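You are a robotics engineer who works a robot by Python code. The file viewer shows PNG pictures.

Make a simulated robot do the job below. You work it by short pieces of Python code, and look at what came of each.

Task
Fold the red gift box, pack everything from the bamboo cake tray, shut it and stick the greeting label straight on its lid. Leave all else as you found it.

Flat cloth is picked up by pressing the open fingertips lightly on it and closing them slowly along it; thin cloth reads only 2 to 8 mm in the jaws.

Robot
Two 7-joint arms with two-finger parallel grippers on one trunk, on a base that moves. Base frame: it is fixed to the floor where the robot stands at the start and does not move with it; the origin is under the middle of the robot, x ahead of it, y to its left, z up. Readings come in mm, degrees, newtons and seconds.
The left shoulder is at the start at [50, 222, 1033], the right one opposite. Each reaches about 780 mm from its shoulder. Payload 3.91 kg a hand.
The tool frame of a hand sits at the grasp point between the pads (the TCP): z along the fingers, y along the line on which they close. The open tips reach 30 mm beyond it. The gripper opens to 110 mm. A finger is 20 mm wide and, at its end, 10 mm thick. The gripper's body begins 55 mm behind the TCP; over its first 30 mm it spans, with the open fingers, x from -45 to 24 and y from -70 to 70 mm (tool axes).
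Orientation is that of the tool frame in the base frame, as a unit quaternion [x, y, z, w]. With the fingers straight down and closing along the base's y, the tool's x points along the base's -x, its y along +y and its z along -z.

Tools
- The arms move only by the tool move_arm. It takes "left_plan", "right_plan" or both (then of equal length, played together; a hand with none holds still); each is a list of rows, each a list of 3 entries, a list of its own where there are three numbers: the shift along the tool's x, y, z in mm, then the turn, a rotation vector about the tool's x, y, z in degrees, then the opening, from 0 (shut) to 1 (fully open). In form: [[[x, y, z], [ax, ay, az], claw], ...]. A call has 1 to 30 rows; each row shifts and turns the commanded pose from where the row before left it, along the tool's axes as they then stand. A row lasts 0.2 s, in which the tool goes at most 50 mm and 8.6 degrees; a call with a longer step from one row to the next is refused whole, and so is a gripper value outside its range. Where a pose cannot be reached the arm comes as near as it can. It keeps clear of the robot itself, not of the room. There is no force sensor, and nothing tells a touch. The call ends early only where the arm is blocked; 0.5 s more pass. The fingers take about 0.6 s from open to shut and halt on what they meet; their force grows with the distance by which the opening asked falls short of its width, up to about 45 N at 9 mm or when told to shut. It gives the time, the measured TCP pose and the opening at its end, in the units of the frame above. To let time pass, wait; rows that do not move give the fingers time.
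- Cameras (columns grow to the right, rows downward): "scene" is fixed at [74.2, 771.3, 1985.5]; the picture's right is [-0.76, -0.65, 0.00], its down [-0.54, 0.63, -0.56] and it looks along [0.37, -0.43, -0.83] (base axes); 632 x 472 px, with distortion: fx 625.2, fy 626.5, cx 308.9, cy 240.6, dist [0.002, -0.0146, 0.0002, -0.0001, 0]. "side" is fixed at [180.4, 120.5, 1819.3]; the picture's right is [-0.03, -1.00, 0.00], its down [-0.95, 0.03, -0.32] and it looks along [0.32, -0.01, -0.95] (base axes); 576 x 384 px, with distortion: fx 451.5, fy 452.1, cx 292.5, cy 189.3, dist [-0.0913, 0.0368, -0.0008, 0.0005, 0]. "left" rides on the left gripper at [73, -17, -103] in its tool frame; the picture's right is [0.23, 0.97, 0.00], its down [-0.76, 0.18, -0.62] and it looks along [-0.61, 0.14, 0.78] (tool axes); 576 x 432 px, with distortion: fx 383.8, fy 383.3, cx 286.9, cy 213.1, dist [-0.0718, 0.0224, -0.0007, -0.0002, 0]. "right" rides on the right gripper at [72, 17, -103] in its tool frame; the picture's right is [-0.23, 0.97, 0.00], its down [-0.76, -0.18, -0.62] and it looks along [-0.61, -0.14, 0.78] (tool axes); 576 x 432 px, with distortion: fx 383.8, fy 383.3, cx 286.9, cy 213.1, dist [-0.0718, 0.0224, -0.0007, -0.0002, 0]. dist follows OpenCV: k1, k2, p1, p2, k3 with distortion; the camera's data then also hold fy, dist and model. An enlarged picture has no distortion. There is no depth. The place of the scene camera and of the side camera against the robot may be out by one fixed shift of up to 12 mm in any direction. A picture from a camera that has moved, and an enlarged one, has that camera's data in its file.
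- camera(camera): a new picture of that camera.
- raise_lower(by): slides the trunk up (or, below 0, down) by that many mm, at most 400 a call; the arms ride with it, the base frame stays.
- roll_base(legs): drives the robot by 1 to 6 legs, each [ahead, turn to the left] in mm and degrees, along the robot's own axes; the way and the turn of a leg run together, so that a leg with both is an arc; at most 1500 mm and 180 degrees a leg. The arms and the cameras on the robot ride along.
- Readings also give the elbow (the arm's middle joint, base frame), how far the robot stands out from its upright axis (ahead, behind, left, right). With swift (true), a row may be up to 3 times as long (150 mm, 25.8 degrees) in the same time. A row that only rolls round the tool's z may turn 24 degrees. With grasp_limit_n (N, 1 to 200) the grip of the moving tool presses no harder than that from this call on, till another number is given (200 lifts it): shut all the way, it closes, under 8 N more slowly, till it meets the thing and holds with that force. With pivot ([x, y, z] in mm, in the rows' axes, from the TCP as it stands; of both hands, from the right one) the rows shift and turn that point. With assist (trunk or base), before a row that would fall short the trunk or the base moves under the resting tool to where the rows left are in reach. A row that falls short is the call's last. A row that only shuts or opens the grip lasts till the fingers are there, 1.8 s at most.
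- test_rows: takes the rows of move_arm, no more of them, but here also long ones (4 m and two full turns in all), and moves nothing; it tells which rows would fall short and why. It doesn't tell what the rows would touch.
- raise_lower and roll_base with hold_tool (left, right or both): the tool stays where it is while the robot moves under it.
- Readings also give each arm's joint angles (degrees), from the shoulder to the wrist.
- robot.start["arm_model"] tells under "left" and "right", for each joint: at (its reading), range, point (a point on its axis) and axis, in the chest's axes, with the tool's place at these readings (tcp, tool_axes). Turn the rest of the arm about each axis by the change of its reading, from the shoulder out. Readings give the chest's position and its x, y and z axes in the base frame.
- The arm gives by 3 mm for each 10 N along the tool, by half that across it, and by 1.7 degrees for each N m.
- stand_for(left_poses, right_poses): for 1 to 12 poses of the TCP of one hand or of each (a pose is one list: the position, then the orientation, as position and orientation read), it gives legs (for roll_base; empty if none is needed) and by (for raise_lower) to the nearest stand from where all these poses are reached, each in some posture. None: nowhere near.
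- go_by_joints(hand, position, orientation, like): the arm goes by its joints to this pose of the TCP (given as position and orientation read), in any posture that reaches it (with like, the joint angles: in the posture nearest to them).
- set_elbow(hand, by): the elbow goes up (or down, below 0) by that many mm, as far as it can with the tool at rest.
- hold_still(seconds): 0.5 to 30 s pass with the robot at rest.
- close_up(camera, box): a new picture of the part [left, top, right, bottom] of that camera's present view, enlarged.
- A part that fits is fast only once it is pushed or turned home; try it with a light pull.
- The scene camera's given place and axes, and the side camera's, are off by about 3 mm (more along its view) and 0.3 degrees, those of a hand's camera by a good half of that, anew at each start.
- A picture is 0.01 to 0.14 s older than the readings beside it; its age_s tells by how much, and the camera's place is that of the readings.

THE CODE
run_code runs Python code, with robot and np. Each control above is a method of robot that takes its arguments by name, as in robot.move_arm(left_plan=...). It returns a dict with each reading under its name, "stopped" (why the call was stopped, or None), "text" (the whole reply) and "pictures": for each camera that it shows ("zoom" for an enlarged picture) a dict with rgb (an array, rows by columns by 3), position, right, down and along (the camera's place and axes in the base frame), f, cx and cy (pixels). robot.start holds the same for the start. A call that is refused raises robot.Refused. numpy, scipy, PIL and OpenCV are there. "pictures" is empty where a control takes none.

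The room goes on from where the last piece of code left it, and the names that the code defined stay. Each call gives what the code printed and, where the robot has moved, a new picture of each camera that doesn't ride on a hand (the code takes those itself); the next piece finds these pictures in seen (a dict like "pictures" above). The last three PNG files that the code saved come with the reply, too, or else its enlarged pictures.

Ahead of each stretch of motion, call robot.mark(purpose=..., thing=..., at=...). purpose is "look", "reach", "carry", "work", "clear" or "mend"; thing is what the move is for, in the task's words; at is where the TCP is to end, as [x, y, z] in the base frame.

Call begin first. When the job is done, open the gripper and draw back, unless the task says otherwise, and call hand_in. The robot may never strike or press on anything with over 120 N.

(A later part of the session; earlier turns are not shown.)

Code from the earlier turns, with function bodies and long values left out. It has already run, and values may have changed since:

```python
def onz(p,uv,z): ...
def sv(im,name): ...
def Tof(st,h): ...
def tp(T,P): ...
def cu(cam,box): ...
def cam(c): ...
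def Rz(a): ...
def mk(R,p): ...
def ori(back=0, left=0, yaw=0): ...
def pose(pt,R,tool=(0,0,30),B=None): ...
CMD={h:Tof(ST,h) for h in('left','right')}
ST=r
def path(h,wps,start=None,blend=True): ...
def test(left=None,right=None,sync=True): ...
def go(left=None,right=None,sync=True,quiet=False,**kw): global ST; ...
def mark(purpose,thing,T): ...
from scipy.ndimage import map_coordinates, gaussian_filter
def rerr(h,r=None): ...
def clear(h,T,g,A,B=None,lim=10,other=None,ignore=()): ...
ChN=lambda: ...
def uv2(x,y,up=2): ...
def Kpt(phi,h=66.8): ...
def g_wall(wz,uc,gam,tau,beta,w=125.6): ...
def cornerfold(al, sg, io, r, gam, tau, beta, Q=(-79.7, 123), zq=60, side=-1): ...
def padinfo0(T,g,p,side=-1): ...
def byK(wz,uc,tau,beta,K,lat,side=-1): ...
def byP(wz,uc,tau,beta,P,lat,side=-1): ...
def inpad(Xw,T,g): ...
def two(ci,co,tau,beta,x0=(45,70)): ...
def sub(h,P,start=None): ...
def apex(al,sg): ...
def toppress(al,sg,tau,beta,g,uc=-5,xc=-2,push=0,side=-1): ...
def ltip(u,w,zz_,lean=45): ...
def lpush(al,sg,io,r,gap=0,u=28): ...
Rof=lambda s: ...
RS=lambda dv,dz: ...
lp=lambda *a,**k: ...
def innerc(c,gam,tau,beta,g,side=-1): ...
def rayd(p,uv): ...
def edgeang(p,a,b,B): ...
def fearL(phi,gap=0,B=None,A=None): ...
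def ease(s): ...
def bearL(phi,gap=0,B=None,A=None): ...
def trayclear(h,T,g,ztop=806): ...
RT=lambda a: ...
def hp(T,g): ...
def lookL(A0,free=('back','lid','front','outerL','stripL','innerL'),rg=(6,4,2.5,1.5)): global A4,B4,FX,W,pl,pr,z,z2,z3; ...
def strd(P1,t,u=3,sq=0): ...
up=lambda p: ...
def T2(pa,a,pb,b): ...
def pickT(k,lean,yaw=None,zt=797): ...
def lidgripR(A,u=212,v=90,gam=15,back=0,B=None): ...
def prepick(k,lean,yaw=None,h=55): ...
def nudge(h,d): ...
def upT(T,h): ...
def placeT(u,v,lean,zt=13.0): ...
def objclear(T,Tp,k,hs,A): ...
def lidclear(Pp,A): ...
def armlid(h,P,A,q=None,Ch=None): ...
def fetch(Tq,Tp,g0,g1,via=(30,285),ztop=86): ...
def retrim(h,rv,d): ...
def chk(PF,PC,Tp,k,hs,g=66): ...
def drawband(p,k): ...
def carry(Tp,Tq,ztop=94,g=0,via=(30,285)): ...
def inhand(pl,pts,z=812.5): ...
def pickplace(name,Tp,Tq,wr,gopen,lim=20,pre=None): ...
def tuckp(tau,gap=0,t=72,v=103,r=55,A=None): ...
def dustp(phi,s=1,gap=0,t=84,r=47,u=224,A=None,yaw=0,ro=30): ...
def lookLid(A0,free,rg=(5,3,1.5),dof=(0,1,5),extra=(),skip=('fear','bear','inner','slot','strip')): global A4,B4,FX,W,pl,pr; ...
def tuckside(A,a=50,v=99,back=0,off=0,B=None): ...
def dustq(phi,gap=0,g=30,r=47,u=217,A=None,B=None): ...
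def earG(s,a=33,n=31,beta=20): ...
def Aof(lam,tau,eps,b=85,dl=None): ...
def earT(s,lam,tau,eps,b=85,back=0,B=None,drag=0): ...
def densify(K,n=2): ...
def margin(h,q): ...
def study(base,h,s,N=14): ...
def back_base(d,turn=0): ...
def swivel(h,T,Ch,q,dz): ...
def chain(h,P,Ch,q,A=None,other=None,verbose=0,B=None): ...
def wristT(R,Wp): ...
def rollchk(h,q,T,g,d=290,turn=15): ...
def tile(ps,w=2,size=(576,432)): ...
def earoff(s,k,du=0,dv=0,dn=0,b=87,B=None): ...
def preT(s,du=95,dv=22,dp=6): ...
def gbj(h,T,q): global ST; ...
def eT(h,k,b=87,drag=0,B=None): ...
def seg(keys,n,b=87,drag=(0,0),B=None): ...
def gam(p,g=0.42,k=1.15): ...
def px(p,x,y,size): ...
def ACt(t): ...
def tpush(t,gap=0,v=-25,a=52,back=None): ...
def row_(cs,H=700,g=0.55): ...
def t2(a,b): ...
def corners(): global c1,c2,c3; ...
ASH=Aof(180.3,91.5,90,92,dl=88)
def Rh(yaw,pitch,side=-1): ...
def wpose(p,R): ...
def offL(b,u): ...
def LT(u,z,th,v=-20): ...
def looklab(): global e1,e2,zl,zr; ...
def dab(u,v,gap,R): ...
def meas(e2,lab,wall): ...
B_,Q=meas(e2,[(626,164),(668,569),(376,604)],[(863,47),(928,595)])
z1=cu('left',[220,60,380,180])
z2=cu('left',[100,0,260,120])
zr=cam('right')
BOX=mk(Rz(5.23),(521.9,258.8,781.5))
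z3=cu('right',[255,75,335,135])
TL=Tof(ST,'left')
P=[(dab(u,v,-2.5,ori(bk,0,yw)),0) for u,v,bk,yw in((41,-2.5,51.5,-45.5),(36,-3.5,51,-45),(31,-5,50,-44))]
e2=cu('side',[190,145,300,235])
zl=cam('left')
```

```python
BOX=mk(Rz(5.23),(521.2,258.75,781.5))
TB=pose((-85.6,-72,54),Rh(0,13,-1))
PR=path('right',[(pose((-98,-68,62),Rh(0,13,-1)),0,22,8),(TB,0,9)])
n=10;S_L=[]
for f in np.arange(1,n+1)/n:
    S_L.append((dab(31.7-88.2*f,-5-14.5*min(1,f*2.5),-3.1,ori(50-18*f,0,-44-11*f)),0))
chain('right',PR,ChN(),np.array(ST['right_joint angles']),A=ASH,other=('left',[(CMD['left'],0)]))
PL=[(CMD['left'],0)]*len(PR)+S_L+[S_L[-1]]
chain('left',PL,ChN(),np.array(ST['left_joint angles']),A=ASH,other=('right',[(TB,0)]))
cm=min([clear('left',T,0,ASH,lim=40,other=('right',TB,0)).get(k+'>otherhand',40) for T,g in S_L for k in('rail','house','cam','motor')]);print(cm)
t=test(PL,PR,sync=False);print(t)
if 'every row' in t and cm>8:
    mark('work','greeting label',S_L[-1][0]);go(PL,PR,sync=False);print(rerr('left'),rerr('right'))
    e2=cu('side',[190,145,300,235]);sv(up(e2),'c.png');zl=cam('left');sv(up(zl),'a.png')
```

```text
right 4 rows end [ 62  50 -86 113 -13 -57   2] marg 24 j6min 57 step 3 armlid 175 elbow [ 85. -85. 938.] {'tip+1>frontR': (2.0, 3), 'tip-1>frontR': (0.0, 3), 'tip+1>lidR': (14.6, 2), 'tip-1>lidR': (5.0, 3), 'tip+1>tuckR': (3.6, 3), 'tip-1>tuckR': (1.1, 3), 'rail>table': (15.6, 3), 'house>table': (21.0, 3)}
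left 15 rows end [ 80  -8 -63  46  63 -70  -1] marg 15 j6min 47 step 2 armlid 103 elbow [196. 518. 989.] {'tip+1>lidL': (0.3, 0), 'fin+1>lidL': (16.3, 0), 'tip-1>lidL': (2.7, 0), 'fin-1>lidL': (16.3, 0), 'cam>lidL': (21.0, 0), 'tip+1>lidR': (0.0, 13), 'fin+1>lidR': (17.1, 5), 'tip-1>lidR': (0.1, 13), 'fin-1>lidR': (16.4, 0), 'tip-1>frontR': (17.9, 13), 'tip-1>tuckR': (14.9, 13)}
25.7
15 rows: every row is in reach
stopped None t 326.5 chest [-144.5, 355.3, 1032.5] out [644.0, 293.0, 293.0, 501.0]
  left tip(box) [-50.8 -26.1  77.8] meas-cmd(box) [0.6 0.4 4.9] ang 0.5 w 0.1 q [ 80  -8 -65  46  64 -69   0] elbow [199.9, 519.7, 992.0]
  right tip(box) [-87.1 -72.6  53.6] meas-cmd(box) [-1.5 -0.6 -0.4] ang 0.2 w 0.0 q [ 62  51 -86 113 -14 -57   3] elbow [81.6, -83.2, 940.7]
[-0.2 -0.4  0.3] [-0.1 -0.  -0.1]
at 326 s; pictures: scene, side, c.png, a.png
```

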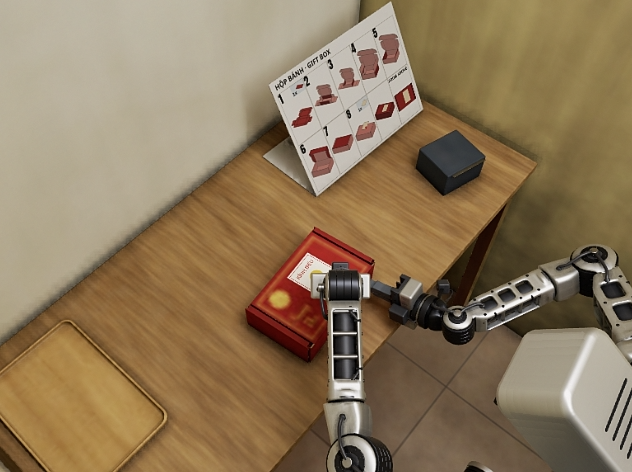

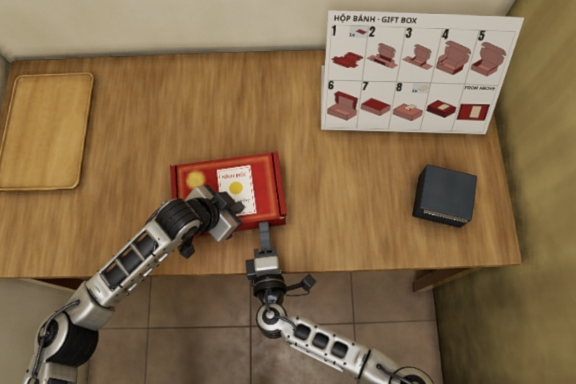

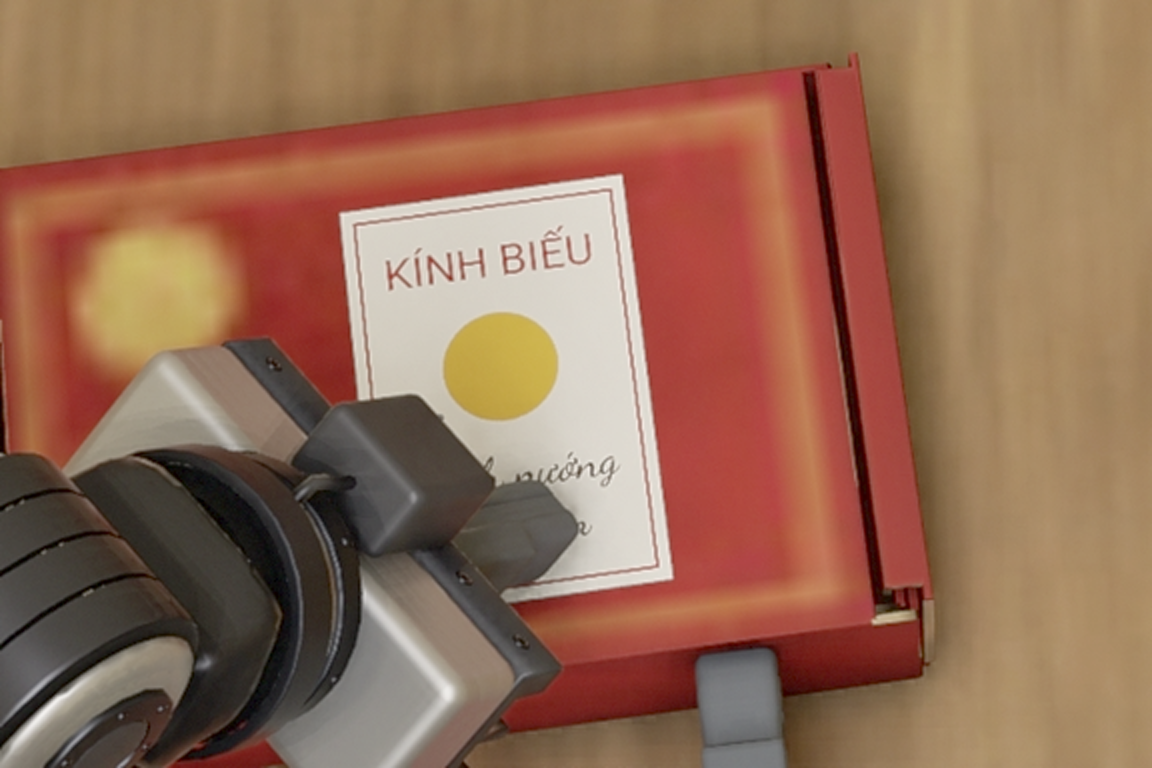

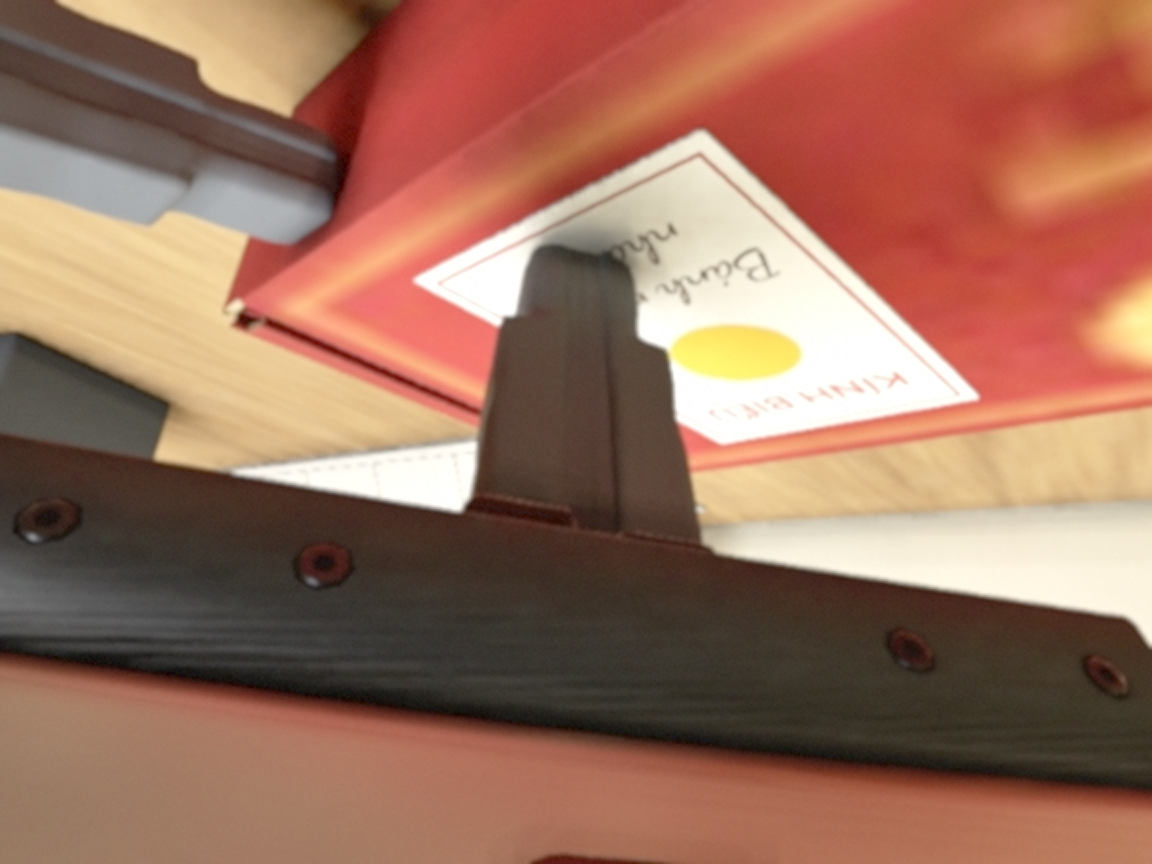

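```python
L1=CMD['left'];R1=CMD['right']
TLe=pose((-175,150,200),ori(45,0,-35));TRe=pose((-190,-150,160),Rh(0,13,-1))
PL=path('left',[(upT(L1,26),0,14,10),(TLe,110,40)])
PR=path('right',[(pose((-108,-78,64),Rh(0,13,-1)),0,12,8),(TRe,110,24)])
chain('left',PL,ChN(),np.array(ST['left_joint angles']),A=ASH,other=('right',PR));chain('right',PR,ChN(),np.array(ST['right_joint angles']),A=ASH,other=('left',PL))
t=test(PL,PR,sync=False);print(t,len(PL),len(PR))
if 'every row' in t:
    mark('clear','red gift box',TLe);go(PL,PR,sync=False)
    e2=cu('side',[160,140,300,245]);e1=cu('scene',[235,215,385,370]);sv(up(e2),'a.png');sv(up(e1),'b.png')
    sv(tile([cam('left'),cam('right')],size=(760,570)),'c.png')
```

```text
left 8 rows end [ 79  32 -55 120  59 -91  47] marg 15 j6min 71 step 18 armlid 160 elbow [167. 717. 992.] {'tip+1>lidL': (17.7, 0), 'tip+1>lidR': (11.1, 0), 'tip-1>lidR': (11.2, 0), 'tip-1>tuckR': (20.2, 0)}
right 9 rows end [ 72  82 -81 140   4 -52  -5] marg 4 j6min 52 step 5 armlid 185 elbow [ -38. -159. 1016.] {'rail>table': (19.9, 0), 'tip+1>frontR': (11.1, 0), 'tip-1>frontR': (7.8, 0), 'tip+1>lidR': (16.9, 0), 'tip-1>lidR': (11.3, 0), 'tip+1>tuckR': (13.1, 0), 'tip-1>tuckR': (10.6, 0)}
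9 rows: every row is in reach 8 9
stopped None t 328.7 chest [-141.6, 356.3, 1030.4] out [514.0, 293.0, 434.0, 576.0]
  left tip(box) [-174.6  151.9  200.3] meas-cmd(box) [0.3 1.9 0.2] ang 0.3 w 110.0 q [ 78  32 -54 120  59 -92  47] elbow [171.8, 715.3, 988.3]
  right tip(box) [-187.2 -149.9  160.5] meas-cmd(box) [2.9 0.  0.6] ang 0.2 w 109.8 q [ 70  82 -79 139   5 -52  -6] elbow [-40.3, -158.6, 1012.9]
at 329 s; pictures: scene, side, a.png, b.png, c.png
```

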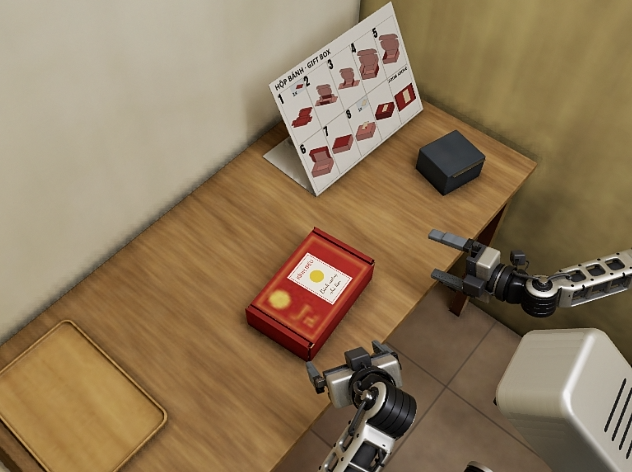

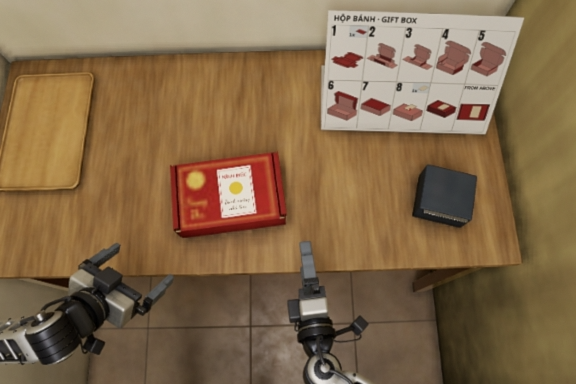

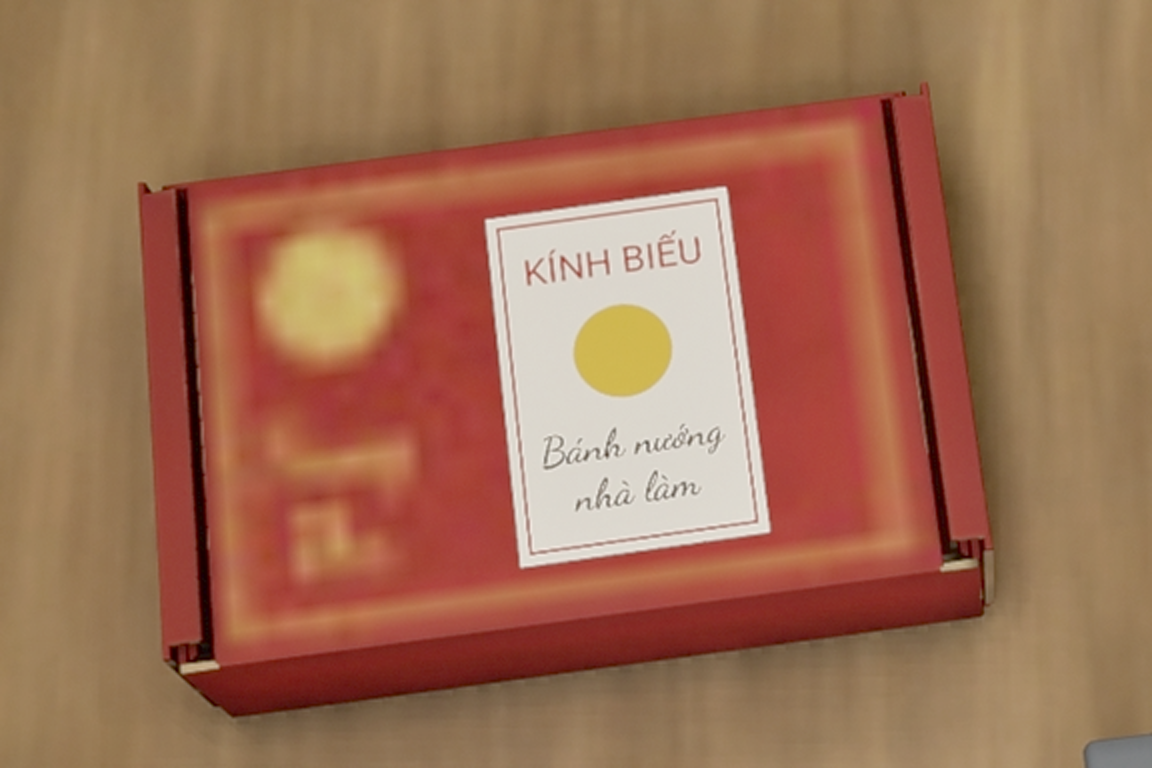

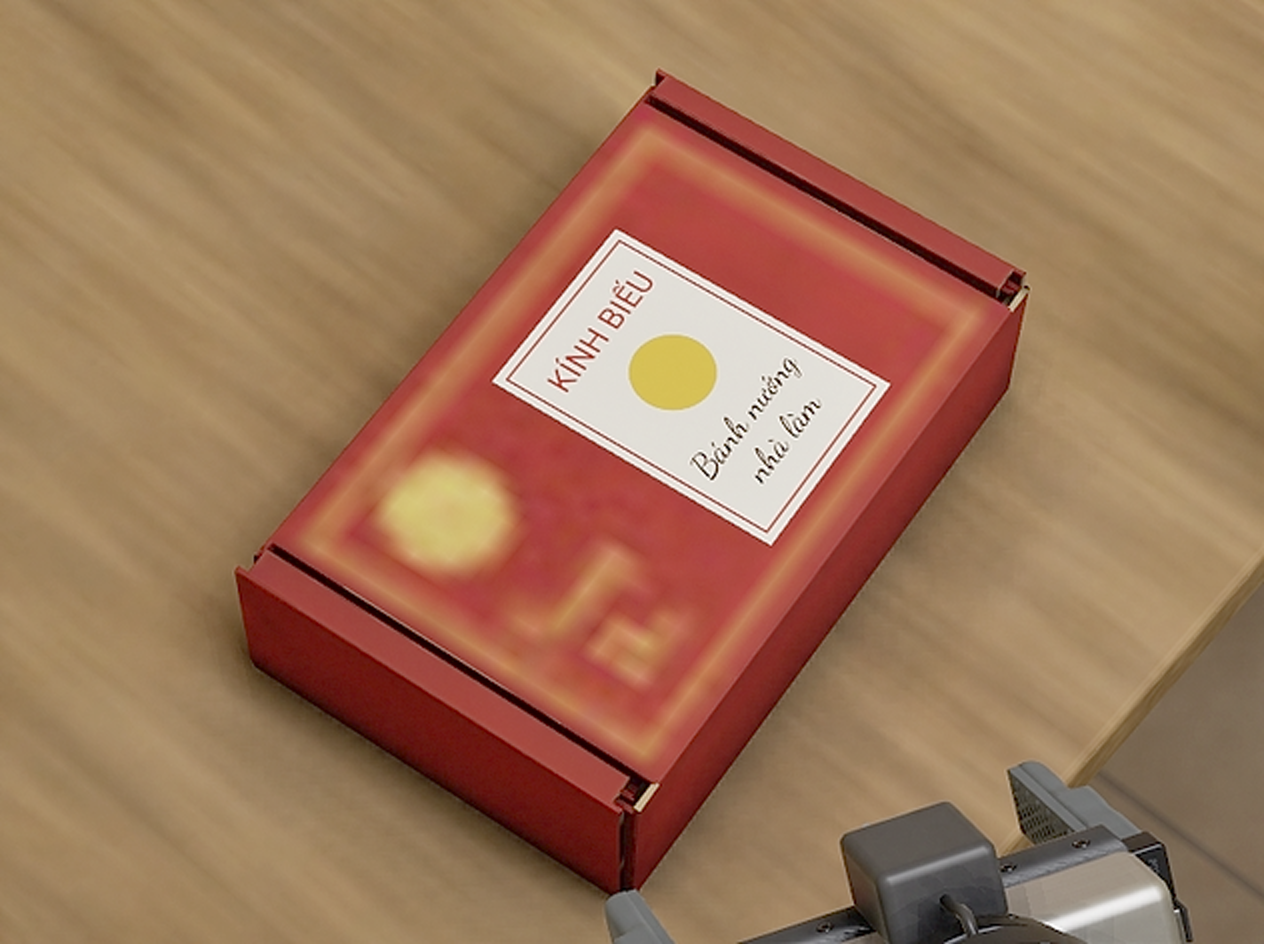

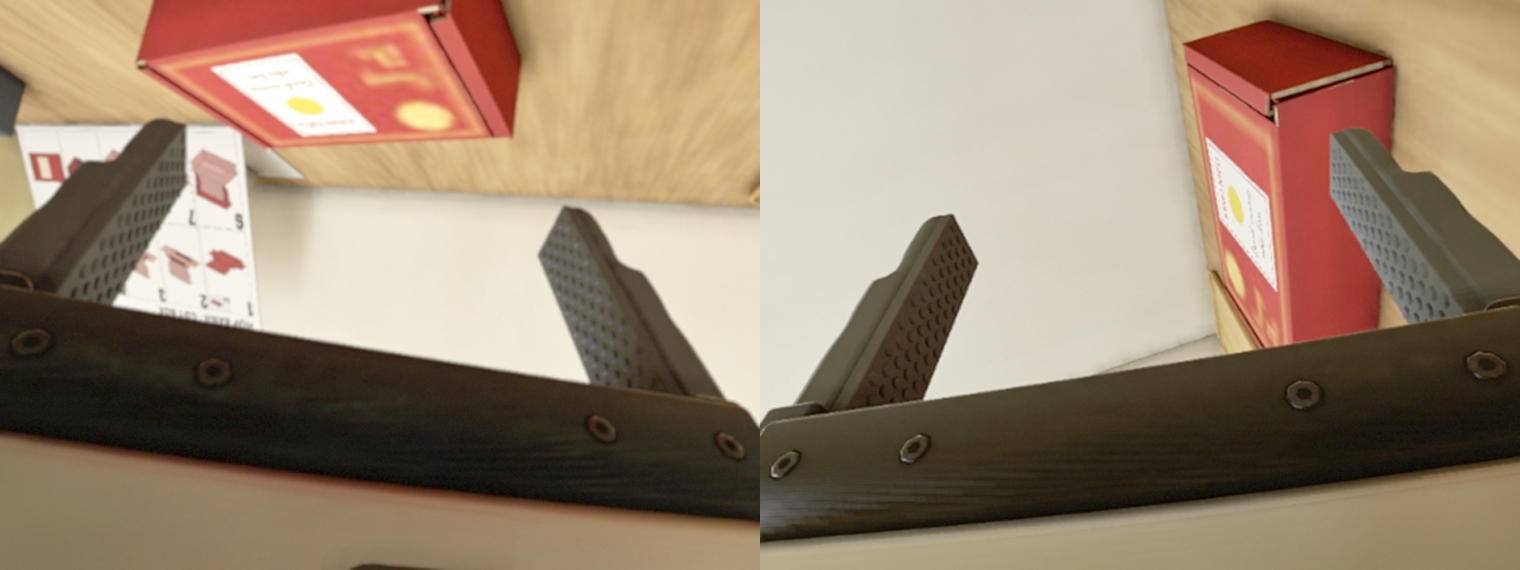

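```python
B_,Q=meas(e2,[(727,186),(770,533),(520,568),(485,219)],[(927,84),(991,547)])
print('centre',Q.mean(0).round(1),'angles',np.degrees(np.arctan2(Q[0,1]-Q[1,1],Q[0,0]-Q[1,0])),np.degrees(np.arctan2(Q[3,1]-Q[2,1],Q[3,0]-Q[2,0])))
print('corner heights',[T2(e1,a,e2,b)[0][2] for a,b in(((616,229),(727,186)),((890,384),(770,533)),((771,546),(520,568)),((491,380),(485,219)))])
ST=robot.hold_still(seconds=3)
f2=cu('side',[160,140,300,245]);print('change',np.abs(gaussian_filter(f2['rgb'].astype(float).mean(2),1.5)-gaussian_filter(e2['rgb'].astype(float).mean(2),1.5)).max())
S=cam('scene');D=cam('side')
sv(tile([robot.start['pictures']['scene']['rgb'],S['rgb']],size=(760,568)),'a.png');sv(tile([robot.start['pictures']['side']['rgb'],D['rgb']],size=(760,507)),'b.png');sv(up(f2),'c.png')
```

```text
box [518.4 259.2] 6.29
[[50.9, -57.6], [-64.3, -58.4], [-64.9, 18.0], [50.1, 19.2]]
centre [ -7.  -19.7  70.9] angles 0.4416937842646145 0.5700140278651893
corner heights [np.float64(853.1), np.float64(853.1), np.float64(853.3), np.float64(854.2)]
change 7.486289827833858
at 332 s; pictures: scene, side, a.png, b.png, c.png
```

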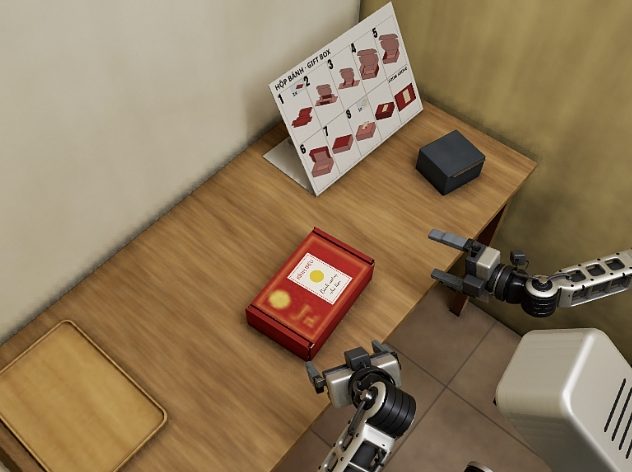

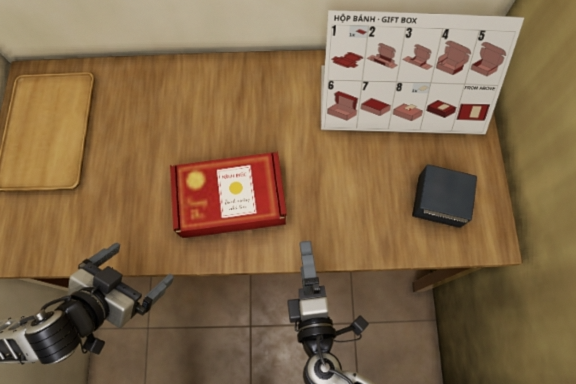

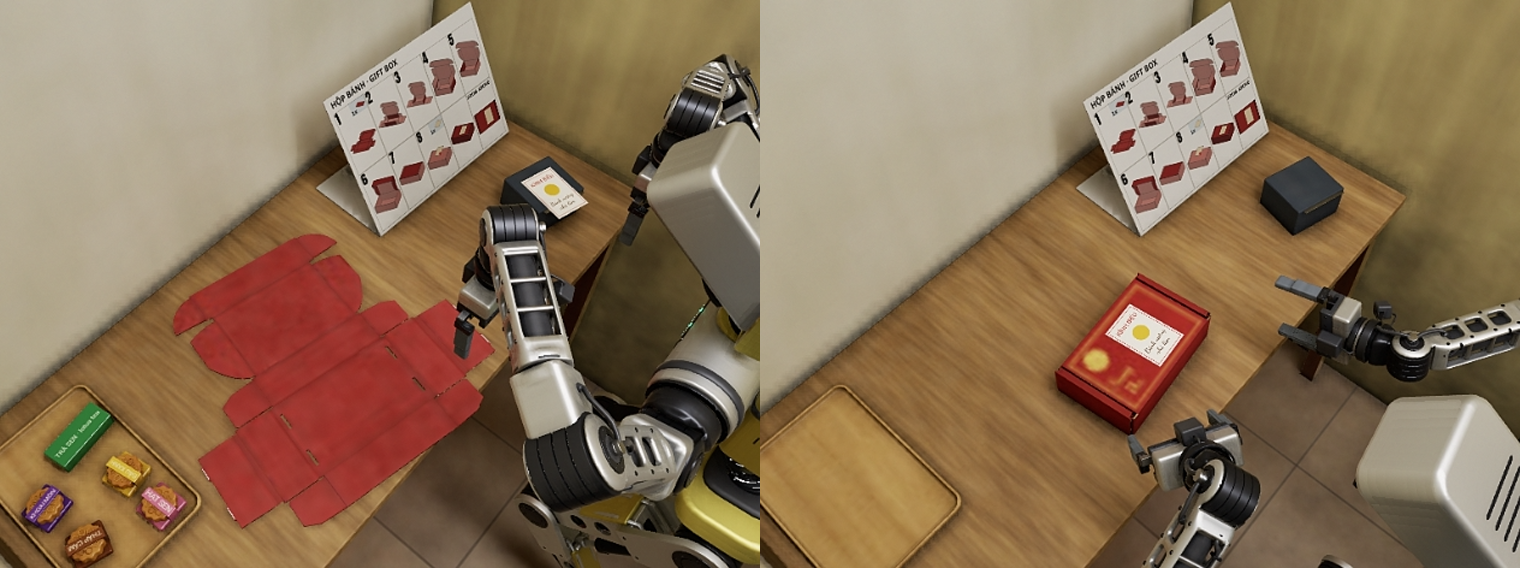

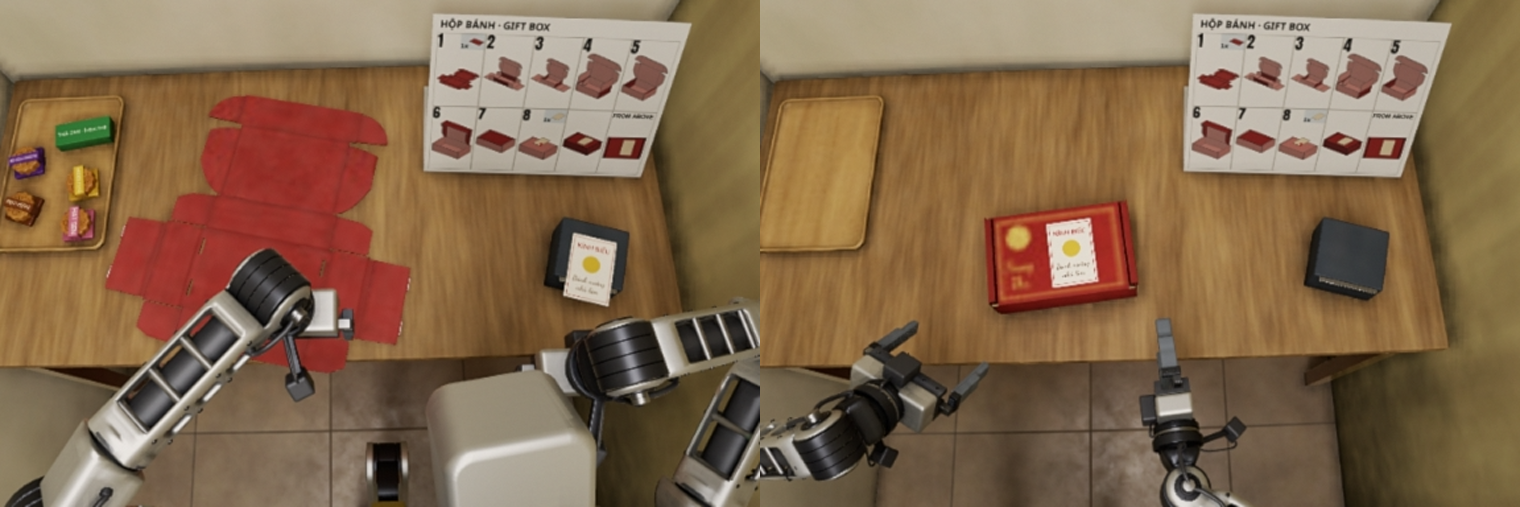

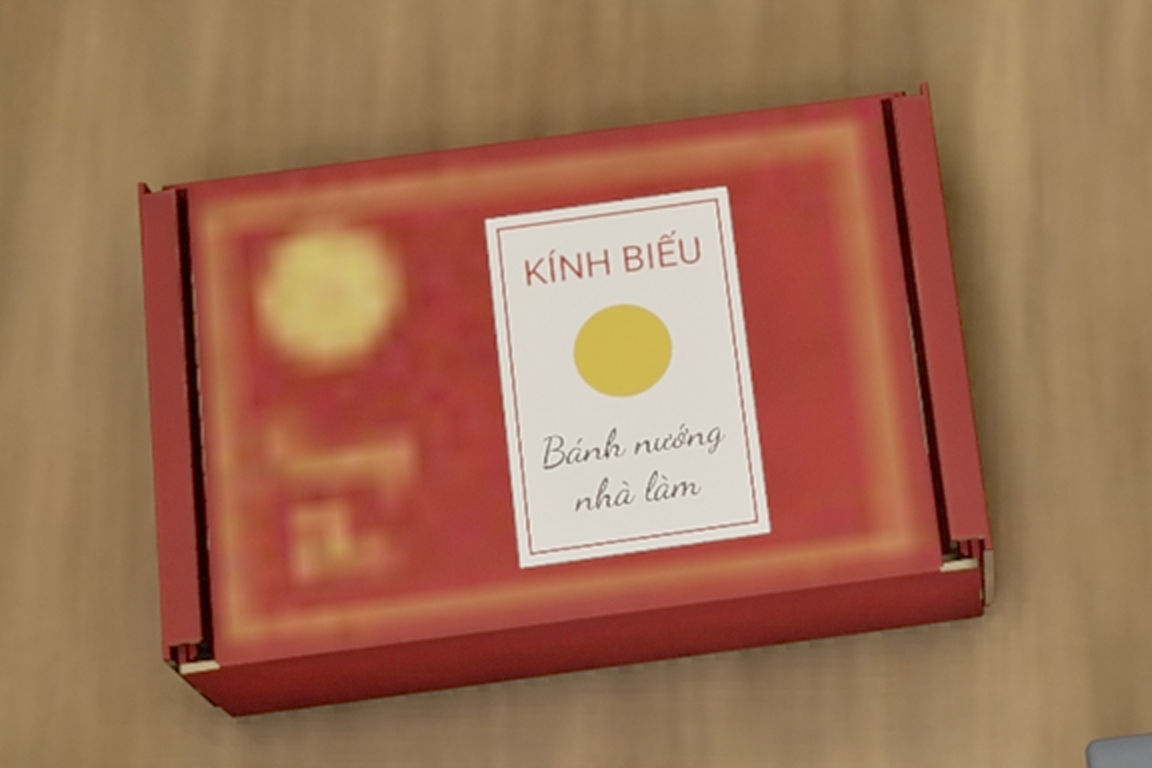

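Request:
hand_in()

```text
Handed in.
```

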